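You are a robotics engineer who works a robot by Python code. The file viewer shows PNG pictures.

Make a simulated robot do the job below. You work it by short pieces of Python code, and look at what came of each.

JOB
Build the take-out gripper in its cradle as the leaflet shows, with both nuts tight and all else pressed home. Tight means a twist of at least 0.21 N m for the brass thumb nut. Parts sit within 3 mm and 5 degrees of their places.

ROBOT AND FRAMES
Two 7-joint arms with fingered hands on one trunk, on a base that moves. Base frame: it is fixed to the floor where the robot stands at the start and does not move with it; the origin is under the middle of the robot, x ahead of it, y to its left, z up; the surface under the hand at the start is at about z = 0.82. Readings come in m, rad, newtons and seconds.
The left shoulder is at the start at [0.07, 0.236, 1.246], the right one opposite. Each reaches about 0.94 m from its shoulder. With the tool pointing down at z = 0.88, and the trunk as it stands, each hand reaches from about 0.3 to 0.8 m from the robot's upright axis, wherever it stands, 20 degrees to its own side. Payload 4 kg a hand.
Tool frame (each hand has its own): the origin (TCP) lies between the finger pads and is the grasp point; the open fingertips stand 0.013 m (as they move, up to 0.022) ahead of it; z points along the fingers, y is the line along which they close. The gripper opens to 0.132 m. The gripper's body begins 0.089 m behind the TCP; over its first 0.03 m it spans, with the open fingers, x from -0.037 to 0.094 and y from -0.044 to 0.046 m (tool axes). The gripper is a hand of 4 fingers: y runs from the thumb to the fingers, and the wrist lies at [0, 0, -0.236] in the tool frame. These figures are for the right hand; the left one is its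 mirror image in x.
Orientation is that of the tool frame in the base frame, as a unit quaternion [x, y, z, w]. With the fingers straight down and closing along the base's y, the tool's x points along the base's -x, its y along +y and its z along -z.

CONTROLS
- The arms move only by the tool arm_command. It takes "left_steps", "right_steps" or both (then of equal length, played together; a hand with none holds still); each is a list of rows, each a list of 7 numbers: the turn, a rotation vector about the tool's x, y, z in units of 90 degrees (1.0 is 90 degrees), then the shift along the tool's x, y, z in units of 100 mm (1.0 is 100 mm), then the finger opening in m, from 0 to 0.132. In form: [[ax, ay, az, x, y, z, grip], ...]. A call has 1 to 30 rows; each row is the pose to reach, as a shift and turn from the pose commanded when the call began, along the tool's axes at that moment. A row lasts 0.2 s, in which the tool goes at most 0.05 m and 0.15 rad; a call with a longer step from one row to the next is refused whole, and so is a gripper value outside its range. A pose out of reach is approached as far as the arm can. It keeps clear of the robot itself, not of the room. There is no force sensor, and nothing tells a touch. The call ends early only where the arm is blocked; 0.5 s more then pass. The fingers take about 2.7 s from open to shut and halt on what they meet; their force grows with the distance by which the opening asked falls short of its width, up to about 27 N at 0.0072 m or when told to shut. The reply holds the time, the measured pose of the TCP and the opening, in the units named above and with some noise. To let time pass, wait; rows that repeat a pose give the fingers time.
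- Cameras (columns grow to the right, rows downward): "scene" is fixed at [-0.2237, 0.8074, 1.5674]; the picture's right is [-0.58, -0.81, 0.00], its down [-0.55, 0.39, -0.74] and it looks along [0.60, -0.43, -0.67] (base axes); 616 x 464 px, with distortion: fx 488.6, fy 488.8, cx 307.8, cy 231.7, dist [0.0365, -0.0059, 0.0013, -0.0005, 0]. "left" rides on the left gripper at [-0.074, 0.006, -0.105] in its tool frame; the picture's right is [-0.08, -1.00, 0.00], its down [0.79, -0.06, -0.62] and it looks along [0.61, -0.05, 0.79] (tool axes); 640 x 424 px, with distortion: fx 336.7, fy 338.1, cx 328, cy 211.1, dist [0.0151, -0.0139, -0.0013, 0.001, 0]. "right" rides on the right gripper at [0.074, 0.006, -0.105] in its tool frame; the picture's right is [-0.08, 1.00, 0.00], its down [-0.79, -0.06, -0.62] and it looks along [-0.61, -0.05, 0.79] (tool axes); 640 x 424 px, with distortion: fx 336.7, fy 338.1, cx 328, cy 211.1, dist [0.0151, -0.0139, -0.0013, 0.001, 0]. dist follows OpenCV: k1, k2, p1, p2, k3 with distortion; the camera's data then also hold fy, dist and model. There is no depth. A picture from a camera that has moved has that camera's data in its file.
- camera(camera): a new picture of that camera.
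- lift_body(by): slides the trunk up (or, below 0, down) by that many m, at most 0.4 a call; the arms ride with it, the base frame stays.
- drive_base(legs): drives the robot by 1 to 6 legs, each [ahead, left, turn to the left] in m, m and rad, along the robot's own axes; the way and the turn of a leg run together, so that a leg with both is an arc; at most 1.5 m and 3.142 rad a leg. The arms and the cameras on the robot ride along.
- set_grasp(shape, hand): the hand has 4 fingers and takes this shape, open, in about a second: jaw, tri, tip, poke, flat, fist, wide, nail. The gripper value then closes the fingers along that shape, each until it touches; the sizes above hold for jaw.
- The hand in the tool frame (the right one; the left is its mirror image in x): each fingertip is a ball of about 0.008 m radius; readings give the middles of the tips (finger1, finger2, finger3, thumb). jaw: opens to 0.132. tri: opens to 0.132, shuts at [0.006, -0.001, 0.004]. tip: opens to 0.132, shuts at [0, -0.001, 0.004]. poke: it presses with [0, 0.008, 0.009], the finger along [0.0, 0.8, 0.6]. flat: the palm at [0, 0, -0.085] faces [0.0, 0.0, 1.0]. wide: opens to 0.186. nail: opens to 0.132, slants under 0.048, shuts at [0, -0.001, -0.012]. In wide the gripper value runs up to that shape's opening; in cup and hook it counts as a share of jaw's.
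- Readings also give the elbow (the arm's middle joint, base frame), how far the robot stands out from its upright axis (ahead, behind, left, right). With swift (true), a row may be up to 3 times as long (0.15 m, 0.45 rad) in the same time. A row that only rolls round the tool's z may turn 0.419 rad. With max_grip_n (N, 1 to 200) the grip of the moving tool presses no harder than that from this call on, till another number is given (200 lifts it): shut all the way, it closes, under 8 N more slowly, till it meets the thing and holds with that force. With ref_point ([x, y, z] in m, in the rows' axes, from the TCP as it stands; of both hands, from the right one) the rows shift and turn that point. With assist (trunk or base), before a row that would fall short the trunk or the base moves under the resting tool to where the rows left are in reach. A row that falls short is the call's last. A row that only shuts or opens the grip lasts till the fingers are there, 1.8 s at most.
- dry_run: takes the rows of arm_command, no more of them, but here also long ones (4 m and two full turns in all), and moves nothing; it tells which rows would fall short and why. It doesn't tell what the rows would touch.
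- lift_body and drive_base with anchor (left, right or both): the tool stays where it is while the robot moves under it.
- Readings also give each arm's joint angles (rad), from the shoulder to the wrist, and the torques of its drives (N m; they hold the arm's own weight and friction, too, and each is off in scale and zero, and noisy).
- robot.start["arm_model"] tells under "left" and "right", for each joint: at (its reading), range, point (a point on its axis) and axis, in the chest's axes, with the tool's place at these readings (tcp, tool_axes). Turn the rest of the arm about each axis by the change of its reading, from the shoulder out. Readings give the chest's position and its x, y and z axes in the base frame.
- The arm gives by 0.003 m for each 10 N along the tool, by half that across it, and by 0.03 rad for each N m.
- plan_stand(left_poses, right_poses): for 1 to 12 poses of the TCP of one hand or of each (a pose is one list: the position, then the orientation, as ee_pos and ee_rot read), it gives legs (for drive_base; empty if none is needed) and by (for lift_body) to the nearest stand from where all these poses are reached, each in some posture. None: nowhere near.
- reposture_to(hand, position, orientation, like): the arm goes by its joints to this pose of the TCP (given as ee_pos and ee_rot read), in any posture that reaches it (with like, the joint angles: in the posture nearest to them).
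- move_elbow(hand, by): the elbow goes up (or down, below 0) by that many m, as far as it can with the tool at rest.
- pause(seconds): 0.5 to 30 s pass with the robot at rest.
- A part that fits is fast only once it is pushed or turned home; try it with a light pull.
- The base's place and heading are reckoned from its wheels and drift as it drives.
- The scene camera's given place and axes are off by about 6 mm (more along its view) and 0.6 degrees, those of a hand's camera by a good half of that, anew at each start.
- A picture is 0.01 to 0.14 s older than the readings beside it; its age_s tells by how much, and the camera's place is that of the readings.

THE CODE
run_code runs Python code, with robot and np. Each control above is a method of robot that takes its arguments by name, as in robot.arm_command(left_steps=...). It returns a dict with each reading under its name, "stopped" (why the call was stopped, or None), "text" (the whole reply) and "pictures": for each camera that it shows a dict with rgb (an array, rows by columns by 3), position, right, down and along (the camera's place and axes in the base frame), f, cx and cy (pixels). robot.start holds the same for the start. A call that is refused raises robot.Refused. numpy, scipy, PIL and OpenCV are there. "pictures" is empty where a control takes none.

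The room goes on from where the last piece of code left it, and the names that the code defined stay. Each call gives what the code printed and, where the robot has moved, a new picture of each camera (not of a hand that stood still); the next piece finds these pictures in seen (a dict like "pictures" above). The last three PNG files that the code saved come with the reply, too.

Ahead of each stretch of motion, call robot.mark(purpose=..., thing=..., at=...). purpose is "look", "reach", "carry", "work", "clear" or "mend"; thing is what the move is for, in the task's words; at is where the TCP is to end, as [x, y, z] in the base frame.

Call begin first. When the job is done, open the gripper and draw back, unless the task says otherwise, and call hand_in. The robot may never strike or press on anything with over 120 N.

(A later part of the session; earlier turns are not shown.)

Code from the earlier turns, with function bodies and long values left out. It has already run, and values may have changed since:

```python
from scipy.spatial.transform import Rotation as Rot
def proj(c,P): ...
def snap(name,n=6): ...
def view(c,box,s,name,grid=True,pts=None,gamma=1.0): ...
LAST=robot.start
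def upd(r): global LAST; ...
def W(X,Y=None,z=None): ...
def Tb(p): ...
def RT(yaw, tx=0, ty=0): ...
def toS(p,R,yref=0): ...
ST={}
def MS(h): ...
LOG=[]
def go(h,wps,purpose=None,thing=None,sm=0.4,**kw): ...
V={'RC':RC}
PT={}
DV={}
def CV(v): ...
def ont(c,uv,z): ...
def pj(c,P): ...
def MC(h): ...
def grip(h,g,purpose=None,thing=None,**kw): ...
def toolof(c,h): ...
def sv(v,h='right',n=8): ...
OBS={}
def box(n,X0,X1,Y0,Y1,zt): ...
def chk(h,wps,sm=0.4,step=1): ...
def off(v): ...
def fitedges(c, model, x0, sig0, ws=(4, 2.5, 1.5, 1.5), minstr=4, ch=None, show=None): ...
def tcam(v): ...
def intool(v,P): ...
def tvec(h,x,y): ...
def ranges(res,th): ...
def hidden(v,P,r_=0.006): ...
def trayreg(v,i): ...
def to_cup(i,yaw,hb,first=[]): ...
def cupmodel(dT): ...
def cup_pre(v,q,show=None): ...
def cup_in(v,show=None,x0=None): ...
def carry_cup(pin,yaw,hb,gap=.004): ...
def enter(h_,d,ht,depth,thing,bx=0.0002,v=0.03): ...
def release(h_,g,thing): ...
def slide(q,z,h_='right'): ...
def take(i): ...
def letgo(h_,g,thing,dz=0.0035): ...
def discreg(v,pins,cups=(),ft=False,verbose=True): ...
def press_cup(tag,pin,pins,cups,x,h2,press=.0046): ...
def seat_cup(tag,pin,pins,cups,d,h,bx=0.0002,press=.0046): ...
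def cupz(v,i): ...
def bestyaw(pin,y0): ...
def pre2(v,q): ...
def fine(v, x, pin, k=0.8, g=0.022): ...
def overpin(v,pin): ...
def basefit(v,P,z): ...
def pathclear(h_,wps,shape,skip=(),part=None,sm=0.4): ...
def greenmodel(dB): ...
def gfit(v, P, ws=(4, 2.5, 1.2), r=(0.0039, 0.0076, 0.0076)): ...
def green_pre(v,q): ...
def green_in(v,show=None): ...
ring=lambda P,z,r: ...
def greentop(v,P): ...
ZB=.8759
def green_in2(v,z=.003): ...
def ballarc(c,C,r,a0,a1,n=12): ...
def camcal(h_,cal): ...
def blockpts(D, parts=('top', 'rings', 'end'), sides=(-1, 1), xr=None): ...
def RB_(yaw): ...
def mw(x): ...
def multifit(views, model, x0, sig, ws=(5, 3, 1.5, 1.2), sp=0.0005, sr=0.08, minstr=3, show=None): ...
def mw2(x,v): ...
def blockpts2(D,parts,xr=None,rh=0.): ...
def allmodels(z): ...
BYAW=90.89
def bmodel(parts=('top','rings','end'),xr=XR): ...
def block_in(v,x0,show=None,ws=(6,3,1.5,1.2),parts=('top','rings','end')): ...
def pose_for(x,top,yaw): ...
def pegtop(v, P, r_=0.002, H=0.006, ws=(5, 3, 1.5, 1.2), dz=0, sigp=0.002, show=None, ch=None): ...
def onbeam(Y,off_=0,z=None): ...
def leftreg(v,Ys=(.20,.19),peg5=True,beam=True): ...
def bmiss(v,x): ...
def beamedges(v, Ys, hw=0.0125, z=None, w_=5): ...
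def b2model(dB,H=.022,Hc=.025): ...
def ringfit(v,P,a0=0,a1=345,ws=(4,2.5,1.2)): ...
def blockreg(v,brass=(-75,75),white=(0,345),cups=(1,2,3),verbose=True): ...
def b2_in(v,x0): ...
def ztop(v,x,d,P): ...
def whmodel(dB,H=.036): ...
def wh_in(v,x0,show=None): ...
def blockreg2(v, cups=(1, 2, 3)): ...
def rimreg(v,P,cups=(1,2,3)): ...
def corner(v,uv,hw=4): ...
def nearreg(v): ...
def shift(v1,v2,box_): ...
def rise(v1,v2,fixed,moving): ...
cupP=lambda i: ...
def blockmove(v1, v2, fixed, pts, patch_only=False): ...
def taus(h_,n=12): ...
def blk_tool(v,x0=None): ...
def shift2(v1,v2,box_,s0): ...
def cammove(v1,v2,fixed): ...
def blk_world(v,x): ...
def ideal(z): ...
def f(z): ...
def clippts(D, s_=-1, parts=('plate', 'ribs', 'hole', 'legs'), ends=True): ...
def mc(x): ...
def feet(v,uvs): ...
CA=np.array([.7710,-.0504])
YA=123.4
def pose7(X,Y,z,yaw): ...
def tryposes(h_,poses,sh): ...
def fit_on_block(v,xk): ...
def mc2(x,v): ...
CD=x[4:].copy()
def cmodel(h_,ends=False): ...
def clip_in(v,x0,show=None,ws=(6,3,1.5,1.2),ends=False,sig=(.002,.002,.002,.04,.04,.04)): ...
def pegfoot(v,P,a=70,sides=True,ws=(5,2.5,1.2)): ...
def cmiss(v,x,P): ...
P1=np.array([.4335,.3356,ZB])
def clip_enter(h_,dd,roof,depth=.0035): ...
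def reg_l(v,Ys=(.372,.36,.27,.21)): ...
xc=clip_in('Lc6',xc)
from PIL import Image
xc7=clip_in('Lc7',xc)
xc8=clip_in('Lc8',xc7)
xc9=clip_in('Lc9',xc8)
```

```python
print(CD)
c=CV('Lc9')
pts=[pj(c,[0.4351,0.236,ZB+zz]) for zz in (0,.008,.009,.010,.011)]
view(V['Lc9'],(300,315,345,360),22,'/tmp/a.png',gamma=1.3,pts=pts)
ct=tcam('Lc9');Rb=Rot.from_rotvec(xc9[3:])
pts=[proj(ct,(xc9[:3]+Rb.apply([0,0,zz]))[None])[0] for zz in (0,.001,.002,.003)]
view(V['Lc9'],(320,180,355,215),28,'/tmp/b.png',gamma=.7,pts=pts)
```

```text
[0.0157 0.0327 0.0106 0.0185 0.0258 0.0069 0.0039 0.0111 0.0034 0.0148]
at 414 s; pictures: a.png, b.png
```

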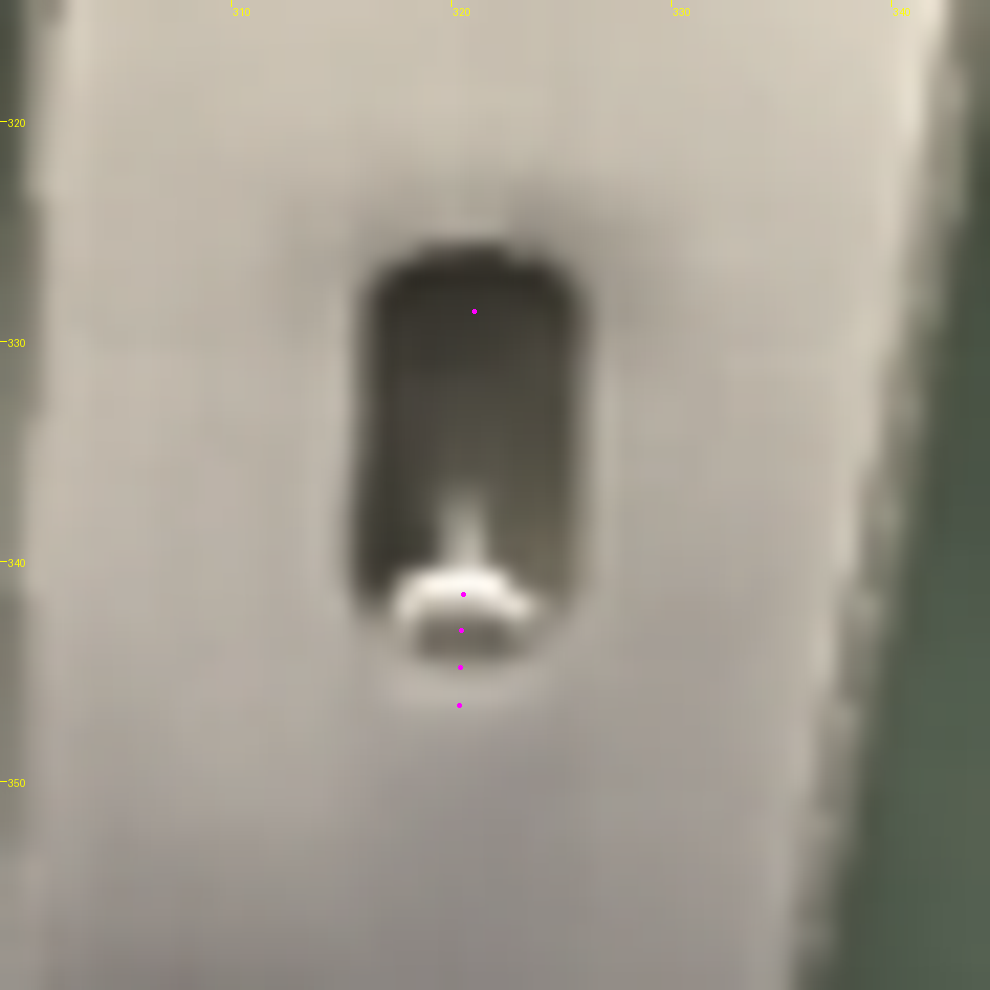

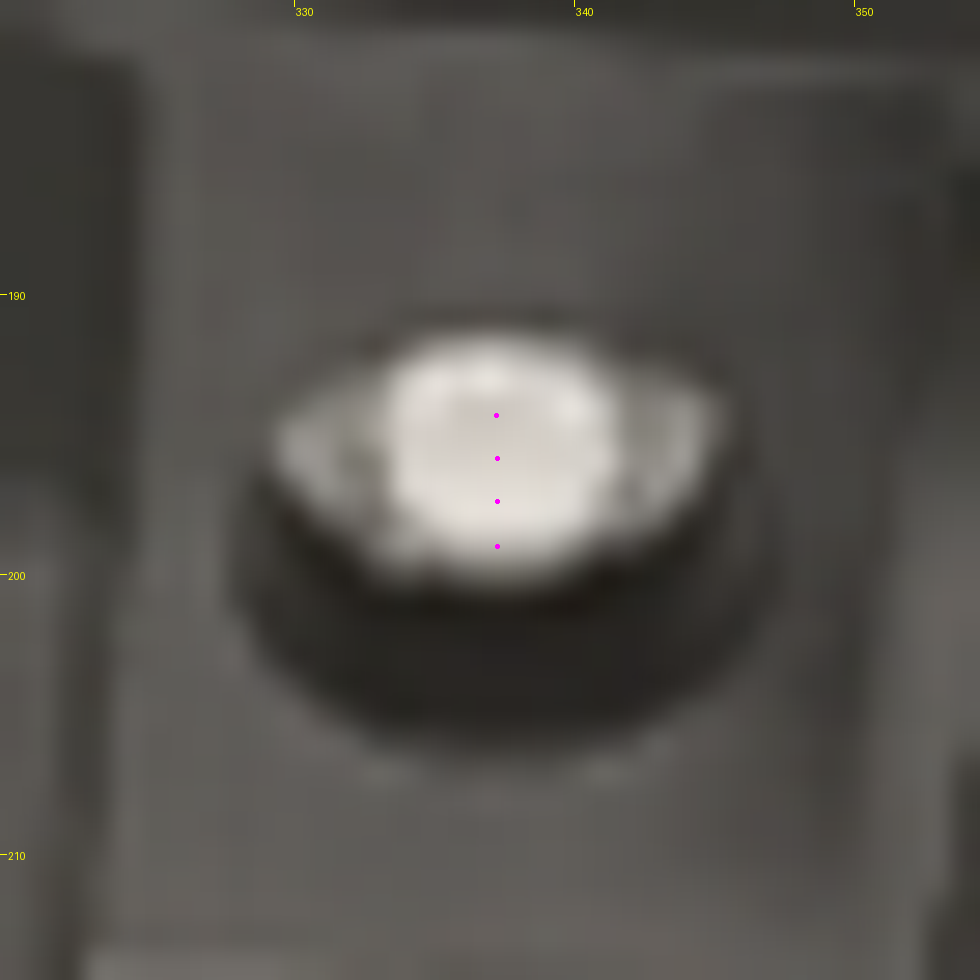

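```python
go('left',[dict(dz=.0078,v=.025)],'work','black clip',sm=.3)
sv('Lc10','left');xc10=clip_in('Lc10',xc9)
DV['Lc10']=DV['Lc7'].copy();off('Lc10')
print(pegfoot('Lc10',PT['peg2'],sides=.007));cmiss('Lc10',xc10,P1)
ct=tcam('Lc10');Rb=Rot.from_rotvec(xc10[3:])
pts=[proj(ct,(xc10[:3]+Rb.apply([0,0,zz]))[None])[0] for zz in (0,.001,.002,.003)]
view(V['Lc10'],(320,180,355,215),28,'/tmp/b.png',gamma=.7,pts=pts)
```

```text
t 414.7 cmd [ 0.4323  0.3324  0.8858 90.8958 -1.6204  0.4724  0.02  ] | err rd [ 0.3  3.5 -1.2] [ 0.2   0.17 -0.3 ] cam [ 0.4  3.8 -0. ] [ 0.25  0.13 -0.15] w 0.0304 
    q [ 1.83  0.46 -2.05  2.06 -1.15  0.06 -0.01] tau [16.82  0.35  8.22 -0.72 -0.01 -0.03 -0.02]
Lc10 clip mm [ 0.61  0.71 -2.11] deg [1.69 0.49 0.1 ] sd [0.14 0.04 0.2 ] [0.2  0.22 0.21] e 0.2 0.94
true-cmd [ 1.68  4.09 -0.86] [ 0.26  0.16 -0.23]
  foot [0.4358 0.2353 0.0029] 0.02 1.0
(array([0.4358, 0.2353, 0.8759]), array([321.6792, 325.7354]))
roof [0.4333 0.3358 0.8765] miss mm [ 0.16 -0.21 -0.58] yaw,tx,ty [ 0.17  0.24 -0.21]
delta [ 0.19 -0.24 -0.  ] [-0.16 -0.24  0.22]
at 415 s; pictures: scene, b.png
```

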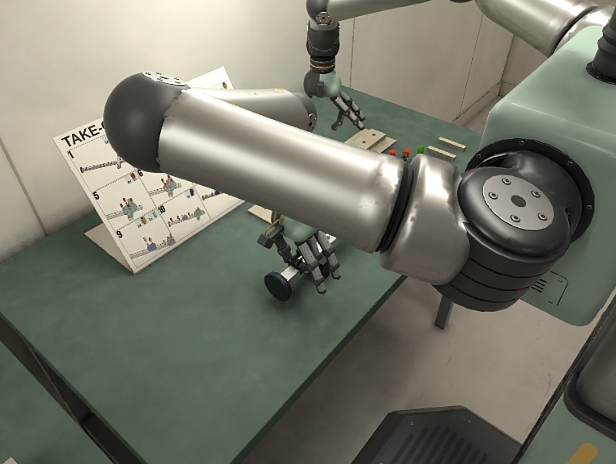

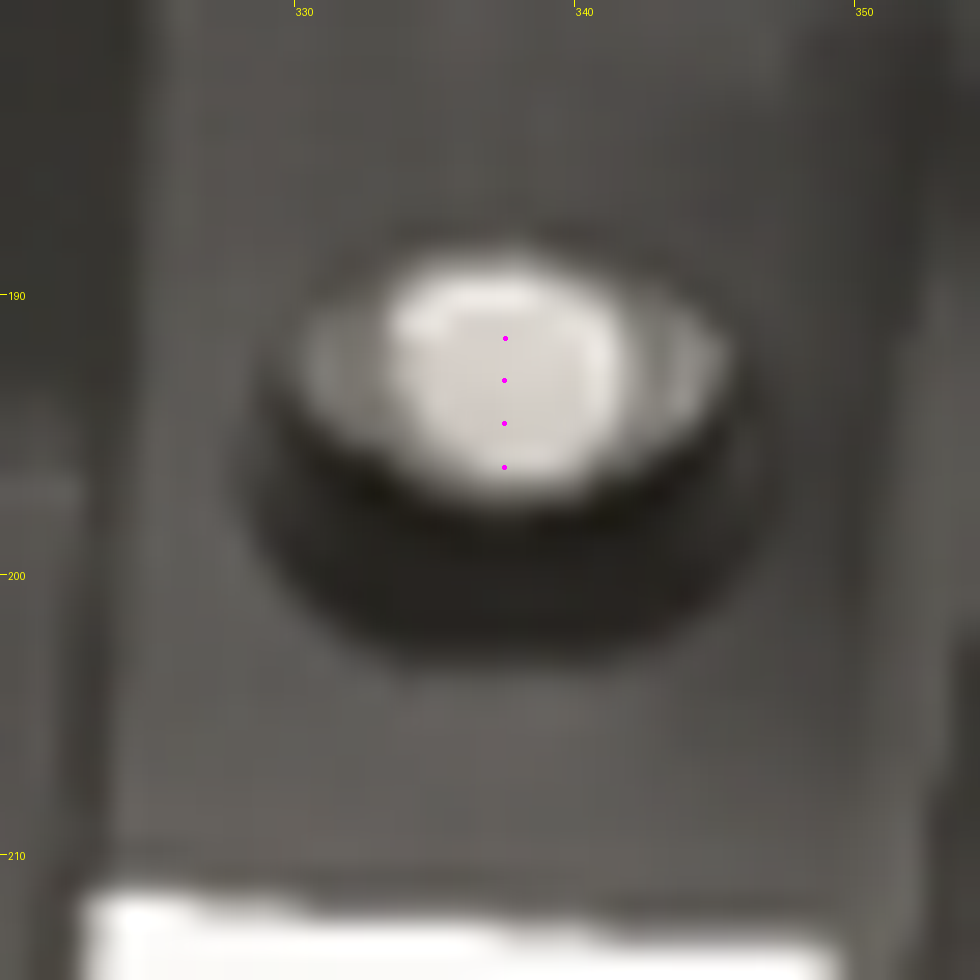

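```python
go('left',[dict(dz=.0016,v=.02)],'work','black clip',sm=.3)
sv('Lc11','left');xc11=clip_in('Lc11',xc10)
DV['Lc11']=DV['Lc7'].copy();off('Lc11')
print(pegfoot('Lc11',PT['peg2'],sides=.007));cmiss('Lc11',xc11,P1)
ct=tcam('Lc11');Rb=Rot.from_rotvec(xc11[3:])
pts=[proj(ct,(xc11[:3]+Rb.apply([0,0,zz]))[None])[0] for zz in (0,.001,.002,.003)]
view(V['Lc11'],(320,180,355,215),28,'/tmp/b.png',gamma=.7,pts=pts)
```

```text
t 415.3 cmd [ 0.4323  0.3324  0.8874 90.8958 -1.6204  0.4724  0.02  ] | err rd [-0.2  3.7 -1.5] [ 0.2   0.17 -0.3 ] cam [ 0.6  3.4 -1.5] [ 0.08  0.02 -0.08] w 0.0298 
    q [ 1.83  0.46 -2.05  2.06 -1.16  0.06 -0.01] tau [18.43 -0.14  9.15 -0.5  -0.31  0.03  0.03]
Lc11 clip mm [ 0.52  0.7  -1.86] deg [1.73 1.31 0.17] sd [0.15 0.04 0.21] [0.2  0.27 0.22] e 0.21 0.93
true-cmd [ 1.52  3.97 -1.76] [ 0.17  0.1  -0.19]
  foot [0.4356 0.235  0.0029] 0.04 1.0
(array([0.4356, 0.235 , 0.8759]), array([321.8115, 325.0174]))
roof [0.4332 0.3356 0.8769] miss mm [ 0.31 -0.03 -1.03] yaw,tx,ty [ 0.02  0.23 -1.  ]
delta [ 0.35 -0.19  0.01] [-0.01 -0.23  1.  ]
at 415 s; pictures: scene, b.png
```

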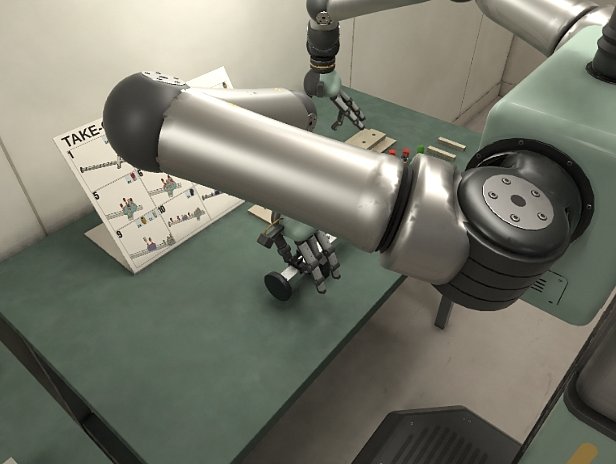

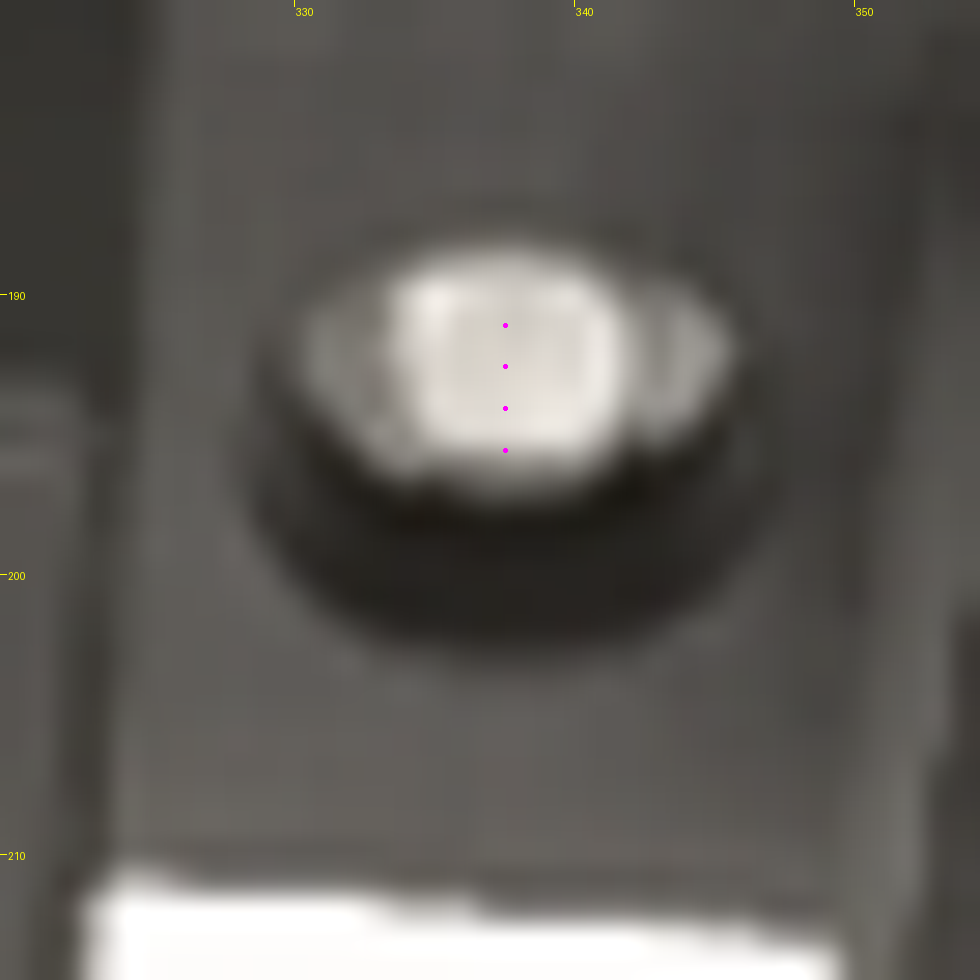

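```python
print([k for k in LAST.keys()])
for k in LAST:
    if 'base' in k or 'stands' in k or 'elbow' in k or 'chest' in k: print(k,LAST[k])
print(OBS.keys() if isinstance(OBS,dict) else len(OBS))
print(W([1,0,0]),Tb([1,0,0]))
```

```text
['stopped', 'text', 't', 'left_ee_pos', 'left_ee_rot', 'left_gripper_width', 'left_shape', 'left_fingertips', 'left_joint angles', 'left_joint torques', 'left_elbow', 'right_ee_pos', 'right_ee_rot', 'right_gripper_width', 'right_shape', 'right_fingertips', 'right_joint angles', 'right_joint torques', 'right_elbow', "left joints allow a turn about the tool's z of", 'trunk travel left (down, up)', 'robot x, y, heading', 'stands out', 'chest position', 'chest axes', 'pictures']
left_elbow [0.222, 0.6701, 1.316]
right_elbow [0.4191, -0.0057, 1.3133]
stands out [0.746, 0.288, 0.44, 0.423]
chest position [-0.0476, 0.2156, 1.2476]
chest axes [[0.9635, 0.2676, -0.0047], [-0.2676, 0.9635, 0.0003], [0.0046, 0.001, 1.0]]
dict_keys(['rack', 'bar', 'beam', 'crF', 'crN', 'disc', 'hub', 'pin0', 'pin1', 'pin2', 'pin3', 'pin4', 'pin5', 'pin6', 'pin7', 'nutF', 'nutN', 'fitB', 'fitT', 'leaf0', 'leaf1', 'leaf2', 'leaf3', 'leaf4', 'leaf5', 'leaf6', 'leaf7', 'leaf8', 'leaf9', 'leaf10', 'leaf11', 'leaf12', 'leaf13', 'on2', 'on6', 'on0', 'on4', 'on5', 'on7', 'on1', 'on3', 'gr6', 'gr7', 'block', 'b2on', 'whon', 'flange', 'cradleL'])
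[0.9659 0.2588 0.    ] [ 0.9659 -0.2588  0.    ]
at 415 s; pictures: none, as the robot has not moved
```

```python
print(LAST['robot x, y, heading'])
for k,o in OBS.items():
    if k.startswith('leaf') or k in('flange','cradleL','rack','bar','block','whon','b2on','gr6','gr7'): print(k,o[0],np.round(o[1:],3))
wl=[dict(dz=.035,g=.05,v=.12),dict(X=.40,Y=.40,z=.975,yaw=92,tx=0,ty=0),dict(X=.33,Y=.58,z=.99,yaw=100,g=.06)]
s0=ST['left'].copy();ST['left'][6]=.044
pathclear('left',wl,'tip',skip=('beam',));chk('left',wl);ST['left']=s0
```

```text
[-0.0542, 0.2121, 0.271]
rack b [ 0.6    0.651 -0.24  -0.096  0.841]
bar b [ 0.34   0.54  -0.073 -0.035  0.888]
leaf0 b [0.704 1.    0.108 0.54  0.84 ]
leaf1 b [0.715 1.    0.108 0.54  0.86 ]
leaf2 b [0.727 1.    0.108 0.54  0.88 ]
leaf3 b [0.738 1.    0.108 0.54  0.9  ]
leaf4 b [0.749 1.    0.108 0.54  0.92 ]
leaf5 b [0.76  1.    0.108 0.54  0.94 ]
leaf6 b [0.772 1.    0.108 0.54  0.96 ]
leaf7 b [0.783 1.    0.108 0.54  0.98 ]
leaf8 b [0.794 1.    0.108 0.54  1.   ]
leaf9 b [0.806 1.    0.108 0.54  1.02 ]
leaf10 b [0.817 1.    0.108 0.54  1.04 ]
leaf11 b [0.828 1.    0.108 0.54  1.06 ]
leaf12 b [0.84  1.    0.108 0.54  1.08 ]
leaf13 b [0.851 1.    0.108 0.54  1.1  ]
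gr6 c [0.439 0.031 0.008 0.916]
gr7 c [ 0.441 -0.139  0.008  0.916]
block b [0.42  0.454 0.116 0.184 0.907]
b2on c [0.437 0.132 0.009 0.932]
whon c [0.436 0.169 0.008 0.943]
flange b [0.4   0.468 0.383 0.4   0.9  ]
cradleL b [0.399 0.468 0.27  0.3   0.872]
10 . . . . . . . . . .
10 rows: left hand would fall short: row 10 (row 10: joint 3, 5 at its end (1 is at the shoulder); short by 0.004 m and 0.0 rad; another posture of the arm reaches the last pose; with assist the robot looks for a place from which the rows are in reach)
at 415 s; pictures: scene
```

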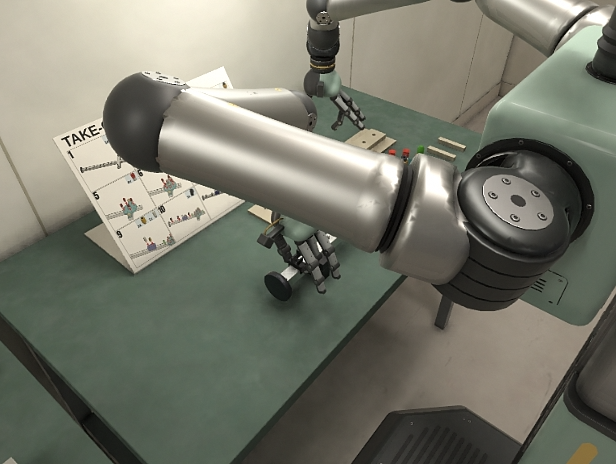

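```python
s0=ST['left'].copy();ST['left'][6]=.044
for X_,Y_,z_,yw in [(.40,.58,.96,95),(.38,.58,.95,100),(.36,.6,.94,110),(.42,.56,.97,91)]:
    wl=[dict(dz=.04,g=.05,v=.12),dict(X=.425,Y=.39,z=.955,tx=0,ty=0),dict(X=X_,Y=Y_,z=z_,yaw=yw,g=.06)]
    pathclear('left',wl,'tip',skip=('beam',));chk('left',wl)
ST['left']=s0
```

```text
10 . . . . . . . . . .
10 rows: every row is in reach
10 . . . . . . . . . .
10 rows: every row is in reach
11 . . . . . . . . . . .
11 rows: every row is in reach
10 . . . . . . . . . .
10 rows: every row is in reach
at 415 s; pictures: scene
```

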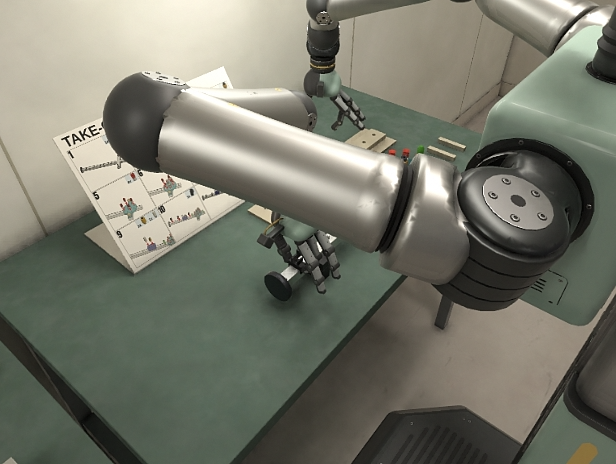

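```python
letgo('left',0.044,'black clip',dz=-.0015)
wl=[dict(dz=.04,g=.05,v=.12),dict(X=.425,Y=.39,z=.955,tx=0,ty=0),dict(X=.38,Y=.58,z=.95,yaw=100,g=.06)]
go('left',wl,'clear','black clip')
s=snap('scene',4)
Image.fromarray(np.clip(s['rgb'],0,255).astype(np.uint8)).resize((1232,928),Image.LANCZOS).save('/tmp/b.png')
sv('Rw0')
Image.fromarray(np.clip(255*(V['Rw0']['rgb']/255.)**.7,0,255).astype(np.uint8)).resize((1280,848),Image.LANCZOS).save('/tmp/a.png')
```

```text
t 417.0 cmd [ 0.4323  0.3324  0.8859 90.8958 -1.6204  0.4724  0.044 ] | err rd [-0.5  3.7  0.4] [ 0.11  0.19 -0.13] cam [0.3 3.3 0.4] [ 0.08  0.1  -0.09] w 0.0439 
    q [ 1.83  0.46 -2.05  2.06 -1.16  0.06 -0.01] tau [16.62  0.18  7.52 -0.79 -0.03  0.1  -0.09]
t 419.9 cmd [  0.38   0.58   0.95 100.     0.     0.     0.06] | err rd [-0.7  3.5  0.3] [-0.09 -0.    0.  ] cam [-0.5  4.3 -0.6] [-0.01 -0.09  0.07] w 0.059 
    q [ 2.19  1.29 -2.19  2.29 -1.44  0.1  -0.45] tau [ 9.54 -7.06  7.85 -0.79 -0.1   0.   -0.04]
at 420 s; pictures: scene, left, b.png, a.png
```

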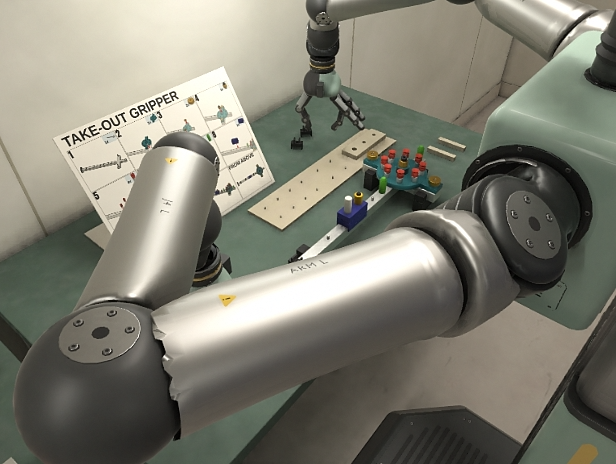

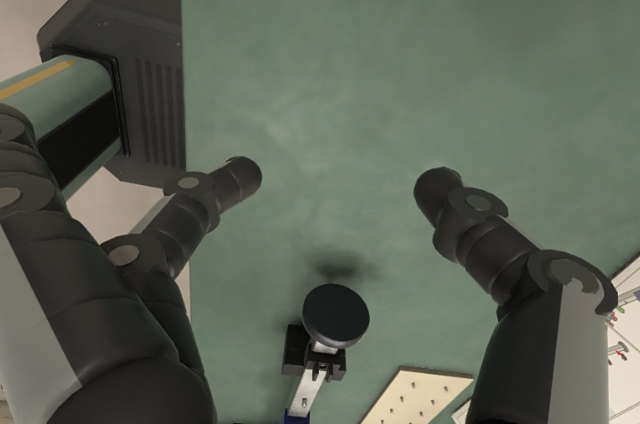

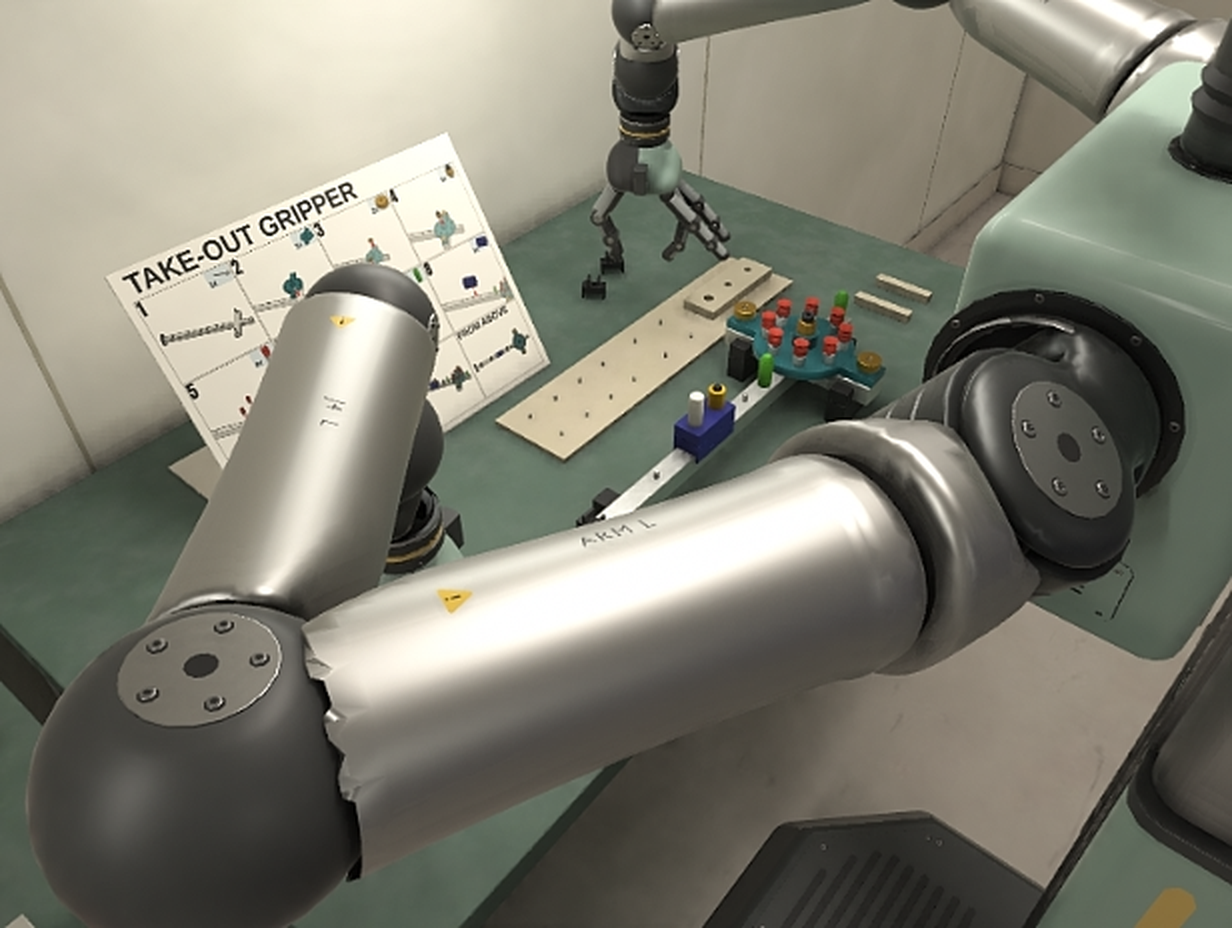

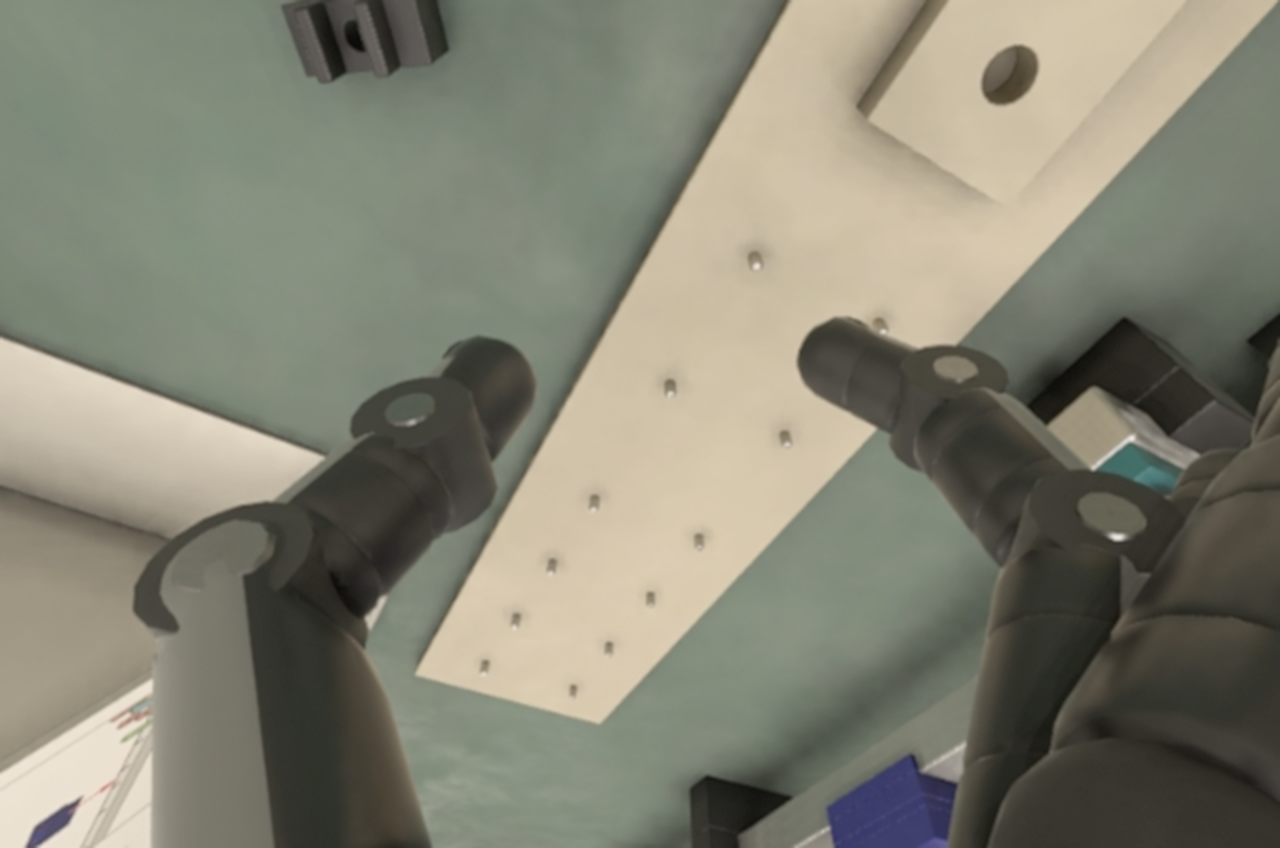

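```python
m0={h:MS(h) for h in('left','right')};b0=LAST['robot x, y, heading'];print(LAST['left_elbow'],LAST['chest position'])
robot.mark(purpose='reach',thing='black clip',at=[float(a) for a in W([0.769,-0.0504,0.925])])
r_=upd(robot.drive_base(legs=[[0.085,0,0]]))
print(r_['text'][:300]);print(b0,LAST['robot x, y, heading'],LAST['chest position'])
for h in('left','right'):
    print(h,(MS(h)-m0[h]).round(4),(MC(h)-ST[h][:6]).round(4))
sv('Rw1')
Image.fromarray(np.clip(255*(V['Rw1']['rgb']/255.)**.7,0,255).astype(np.uint8)).resize((1280,848),Image.LANCZOS).save('/tmp/a.png')
```

```text
[-0.0316, 0.8065, 1.2957] [-0.0496, 0.2153, 1.2416]
t: 421.7
left_ee_pos: [0.2948, 0.6831, 0.9492]
left_ee_rot: [0.843, -0.537, 0.0, 0.0]
left_gripper_width: 0.059
left_shape: tip
left_fingertips: [[-0.0233, 0.1026, -0.0117], [0.0, 0.038, 0.0059], [0.0229, 0.1015, -0.0122], [-0.0001, -0.0395, 0.0039]]
left_joint angles: [2.189, 1.288, -2.192, 2.292, 
[-0.0542, 0.2121, 0.271] [0.0253, 0.2352, 0.27] [0.0303, 0.2374, 1.2425]
left [ 0.0823 -0.     -0.0011  0.0966  0.      0.    ] [ 0.0818  0.0048 -0.0013  0.0251 -0.1435  0.0317]
right [ 0.0844  0.0012 -0.0013  0.1072  0.0001 -0.0002] [ 0.0851  0.0012  0.0013  0.1723  0.0401 -0.1935]
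at 422 s; pictures: scene, right, left, a.png
```

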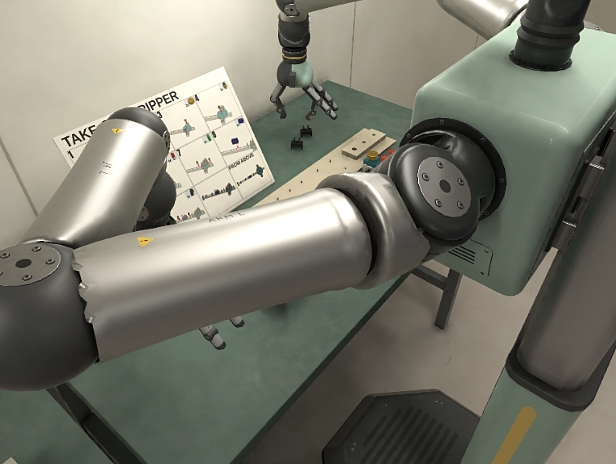

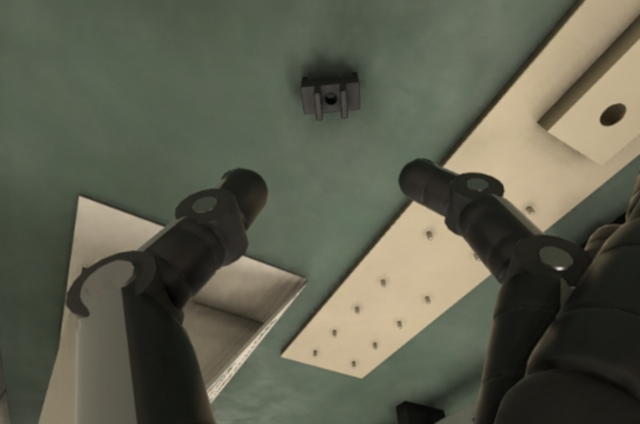

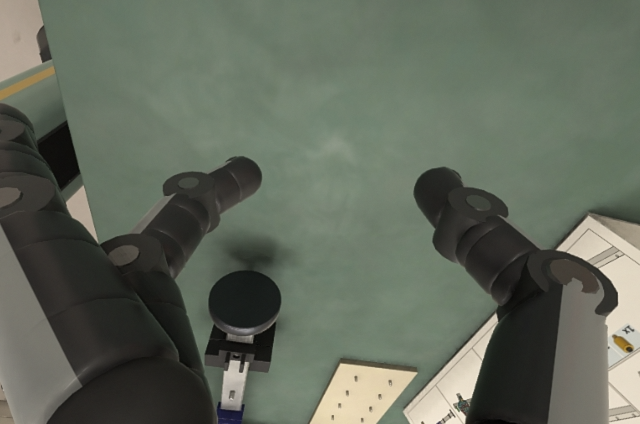

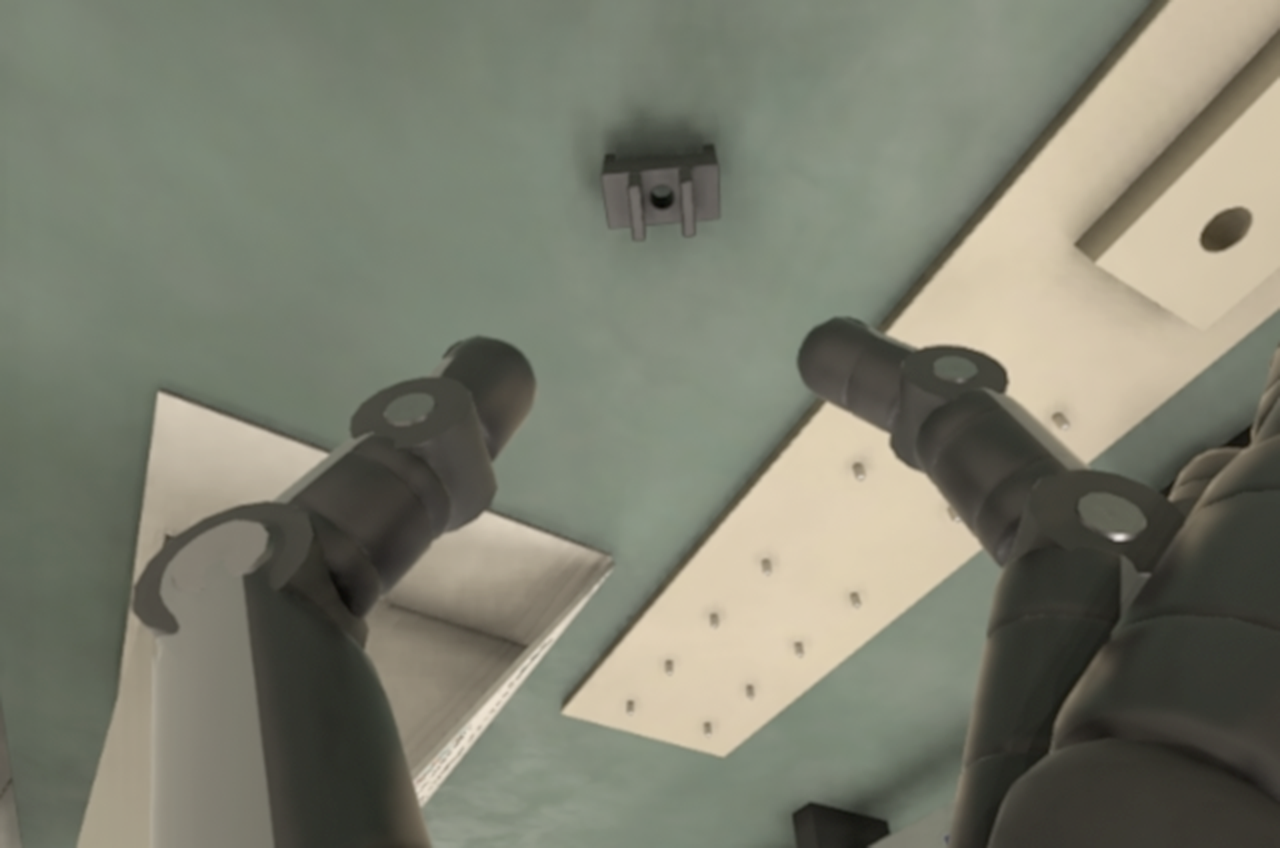

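```python
def MCn(h,n=8): return np.mean([MC(h) for _ in range(n)],0)
a0=toS(*toolof(V['Rw0'],'right'),123.4);a1=toS(*toolof(V['Rw1'],'right'),123.4);print((a0-ST['right'][:6]).round(4),(a1-a0).round(4))
for v,pts in(('Rw0',[(208,337.3),(299.5,361),(429,53.5)]),('Rw1',[(280.5,356),(361.5,378),(537.7,122)])):
    view(V[v],(pts[0][0]-20,pts[0][1]-25,pts[1][0]+20,pts[1][1]+12),8,'/tmp/%s.png'%v,pts=pts)
```

```text
[ 0.0001  0.0021  0.0013  0.1242 -0.0916 -0.1824] [ 0.0846 -0.     -0.0004  0.0784  0.0448 -0.0074]
at 422 s; pictures: Rw0.png, Rw1.png
```

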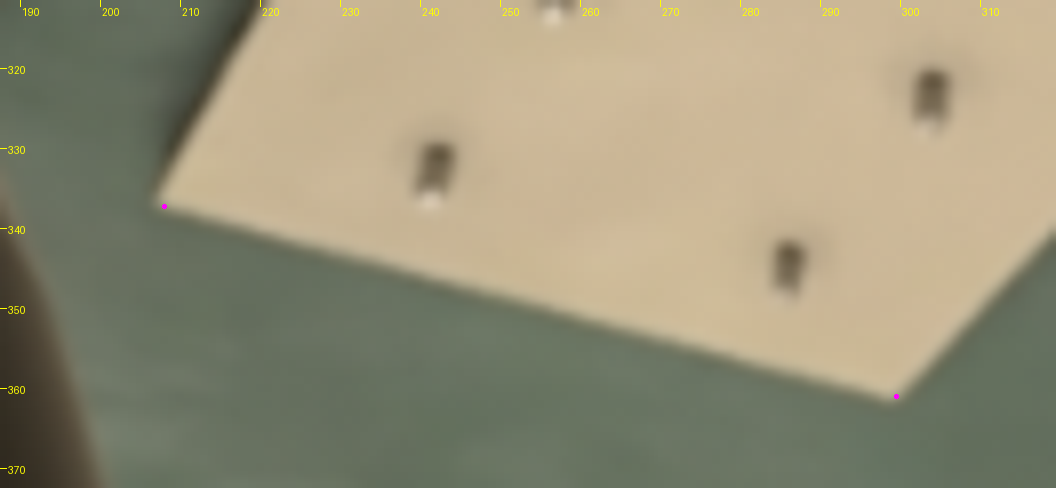

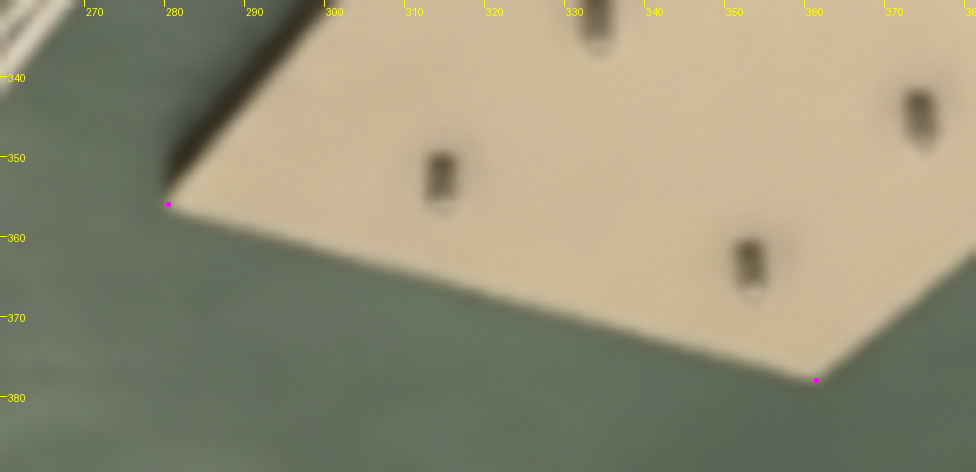

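```python
ST['right'][:3]+=[.0843,.0003,0];ST['right'][3]+=.08;ST['left'][:3]+=[.0823,0,0];ST['left'][3]+=.08
V['Rw1']['cmd']=ST['right'].copy()
def darkc(v,uv,rad=4):
    g=V[v]['rgb'].astype(float).sum(2);u0,v0=int(round(uv[0])),int(round(uv[1]));p=g[v0-rad-2:v0+rad+3,u0-rad:u0+rad+1];wgt=np.clip(np.median(p)-30-p,0,None);yy,xx_=np.mgrid[v0-rad-2:v0+rad+3,u0-rad:u0+rad+1]
    return np.array([(wgt*xx_).sum(),(wgt*yy).sum()])/wgt.sum()
A0=[(242,332),(286,344.5),(304,323),(257.5,309.5),(275.5,282),(296.5,250.5),(335,193),(325,298.5),(349,270)]
A1=[(314.5,352.5),(353,363.3),(374.5,345),(334,332.5),(357,309),(383,282),(429,234.5),(399,324),(427,299)]
for a,b in zip(A0,A1):
    p0=ont(CV('Rw0'),darkc('Rw0',a),.831);p1=ont(CV('Rw1'),darkc('Rw1',b),.831);print(p0.round(4),((p1-p0)*1e3).round(1))
def clipfit(v,P,yaw,show=None):
    c=dict(CV(v));c['rgb']=(255*(V[v]['rgb']/255.)**.6).astype(np.uint8);Pp,Tt=clippts(CD,1)
    def m(x):
        R_=RT(x[2],0,0);return W(x[0],x[1],x[3]+CD[3])+R_.apply(Pp),R_.apply(Tt)
    x,sd,e,ok=fitedges(c,m,[P[0],P[1],yaw,.8205],[.004,.004,4,.001],ws=(7,4,2,1.2),minstr=3,show=show);print(v,x.round(4),sd.round(4),round(e,2),round(ok,2));return x
fa=clipfit('Rw1',CA,YA)
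print(off('Rw1'))
```

```text
[0.6451 0.2072 0.831 ] [ 0.4 -2.1  0. ]
[0.5952 0.2066 0.831 ] [ 0.5 -2.2  0. ]
[0.596  0.1621 0.831 ] [ 0.2 -2.   0. ]
[0.6458 0.1622 0.831 ] [ 0.4 -1.6  0. ]
[0.6465 0.1175 0.831 ] [ 0.4 -1.8  0. ]
[0.6473 0.0727 0.831 ] [ 0.3 -1.8  0. ]
[0.6487 0.0079 0.831 ] [ 0.3 -1.7  0. ]
[0.5967 0.1171 0.831 ] [ 0.2 -1.9  0. ]
[0.5976 0.0719 0.831 ] [ 0.2 -1.4  0. ]
Rw1 [  0.7703  -0.0517 124.2237   0.8205] [0.0001 0.0001 0.1929 0.0005] 0.29 0.99
true-cmd [0.41 1.83 0.88] [ 0.12 -0.05 -0.19]
[ 0.0004  0.0018  0.0009  0.1226 -0.0468 -0.1899]
at 422 s; pictures: none, as the robot has not moved
```

```python
wl=[dict(X=.7697,Y=-.0530,z=.87,yaw=124.2,g=.043,v=.15),dict(z=.8372,v=.08)]
chk('right',wl)
go('right',wl,'reach','black clip')
sv('Ra1');fa1=clipfit('Ra1',fa[:2],fa[2]);print((intool('Ra1',np.r_[fa1[:2],fa1[3]+CD[3]])*1e3).round(2),V['Ra1']['tips'])
```

```text
6 rows: every row is in reach
t 423.5 cmd [  0.7697  -0.053    0.8372 124.2      0.       0.       0.043 ] | err rd [ 0.9  1.9 -0.2] [-0.06 -0.13 -0.19] cam [1.7 2.3 0.4] [-0.15 -0.12 -0.29] w 0.0433 
    q [ 1.66  0.35 -2.22  0.89 -1.12  0.44 -1.54] tau [25.98 -1.66  5.46 -3.41  0.07 -0.29  0.21]
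Ra1 [  0.7708  -0.0514 124.1264   0.8189] [0.0001 0.0001 0.1439 0.0002] 0.25 0.96
[ 0.24  0.48 -0.12] [[ 0.0228  0.0994 -0.0092]
 [ 0.      0.03    0.0054]
 [-0.0223  0.1031 -0.0119]
 [-0.0006 -0.0312  0.0041]]
at 424 s; pictures: scene, right
```

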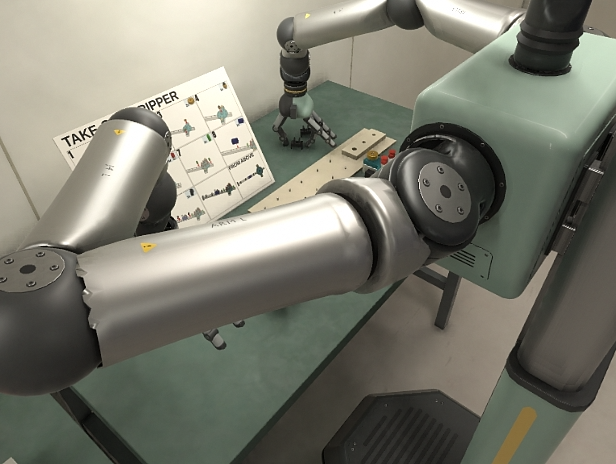

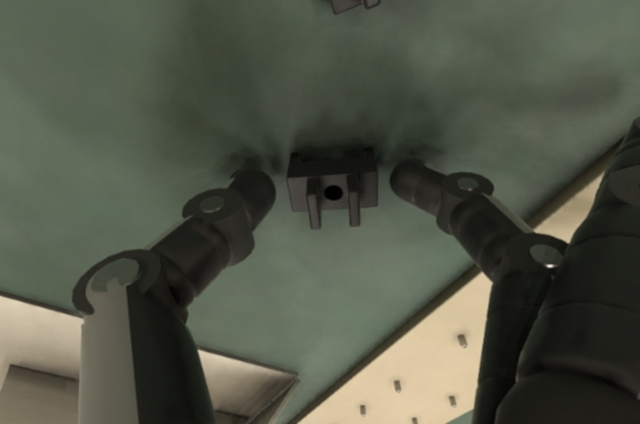

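```python
grip('right',0.02,'reach','black clip',max_grip_n=27)
sv('Ra2');xa=clip_in('Ra2',np.array([.0002,.0005,-.0002,0,0,0]))
DR=np.array([.0003,-.0018,0])
P2=np.r_[PT['peg2'][:2],ZB];print(P2,PT['peg2'])
s_=pose_for(xa,np.r_[(P2+DR)[:2],.892+CD[2]],BYAW);s_[:3]-=[.001,.001,.0005];print(s_.round(4))
box('clipC',.416,.451,.327,.344,.898) if 0 else None
wl=[dict(dz=.03,v=.15),dict(X=.70,Y=.03,z=.955,yaw=116),dict(X=.56,Y=.17,z=.975,yaw=100),dict(X=s_[0]+.02,Y=s_[1],z=.965,yaw=s_[3]+1,tx=s_[4],ty=s_[5]),dict(X=s_[0],Y=s_[1],z=.93,yaw=s_[3]),dict(z=s_[2],v=.1)]
pathclear('right',wl,'tip',skip=(),part=(.019,.0185)); chk('right',wl)
```

```text
t 424.8 cmd [  0.7697  -0.053    0.8372 124.2      0.       0.       0.02  ] | err rd [ 1.   2.1 -0.4] [-0.06 -0.13 -0.19] cam [1.7 2.5 0.2] [-0.14 -0.13 -0.28] w 0.0293 
    q [ 1.66  0.35 -2.22  0.89 -1.12  0.44 -1.54] tau [25.84 -0.32  6.   -2.92 -0.07 -0.36  0.15]
Ra2 clip mm [ 0.25 -0.07 -1.38] deg [ 1.32 -0.35  0.52] sd [0.15 0.03 0.21] [0.2  0.18 0.19] e 0.18 0.92
[0.4355 0.2353 0.8759] [0.4355 0.2353 0.8852]
[ 0.4347  0.2327  0.9007 91.4087 -1.3091 -0.3776]
16 . . . . . . . . . . . . . . 9part-beam 4part-beam
16 rows: every row is in reach
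at 425 s; pictures: scene, right
```

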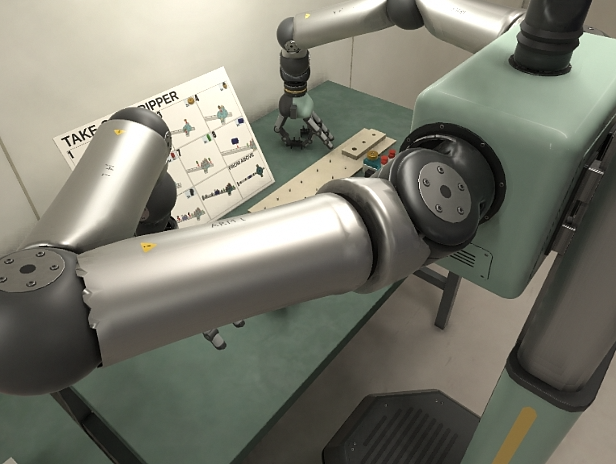

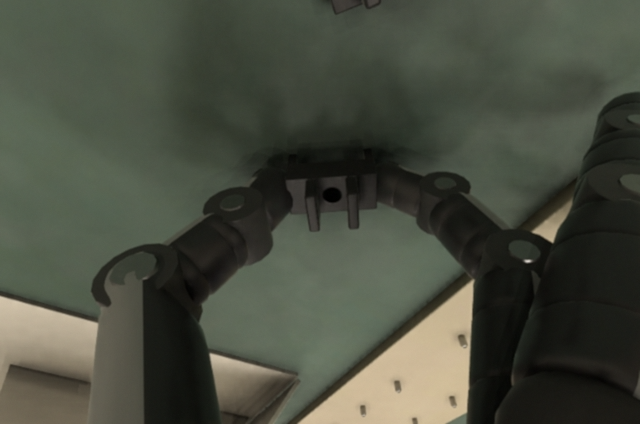

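```python
go('right',wl,'carry','black clip')
sv('Ra3');xa=clip_in('Ra3',xa)
c=CV('Ra3');view(V['Ra3'],(250,90,410,250),6,'/tmp/a.png',gamma=.6,pts=[pj(c,P2+DR),pj(c,onbeam(.2,.0124,ZB)+DR),pj(c,onbeam(.2,-.0124,ZB)+DR)])
```

```text
t 429.2 cmd [ 0.4347  0.2327  0.9007 91.4087 -1.3091 -0.3776  0.02  ] | err rd [0.1 0.6 1. ] [ 0.1  -0.   -0.37] cam [-0.5 -0.2  0.2] [ 0.18  0.01 -0.24] w 0.0292 
    q [ 1.86  0.11 -1.92  2.12 -1.16  0.11  0.39] tau [17.35  1.16  8.29 -0.59  0.   -0.16  0.15]
Ra3 clip mm [ 0.11 -0.27 -1.44] deg [ 1.11 -1.48  0.22] sd [0.16 0.04 0.23] [0.21 0.21 0.22] e 0.2 0.96
at 429 s; pictures: scene, right, a.png
```

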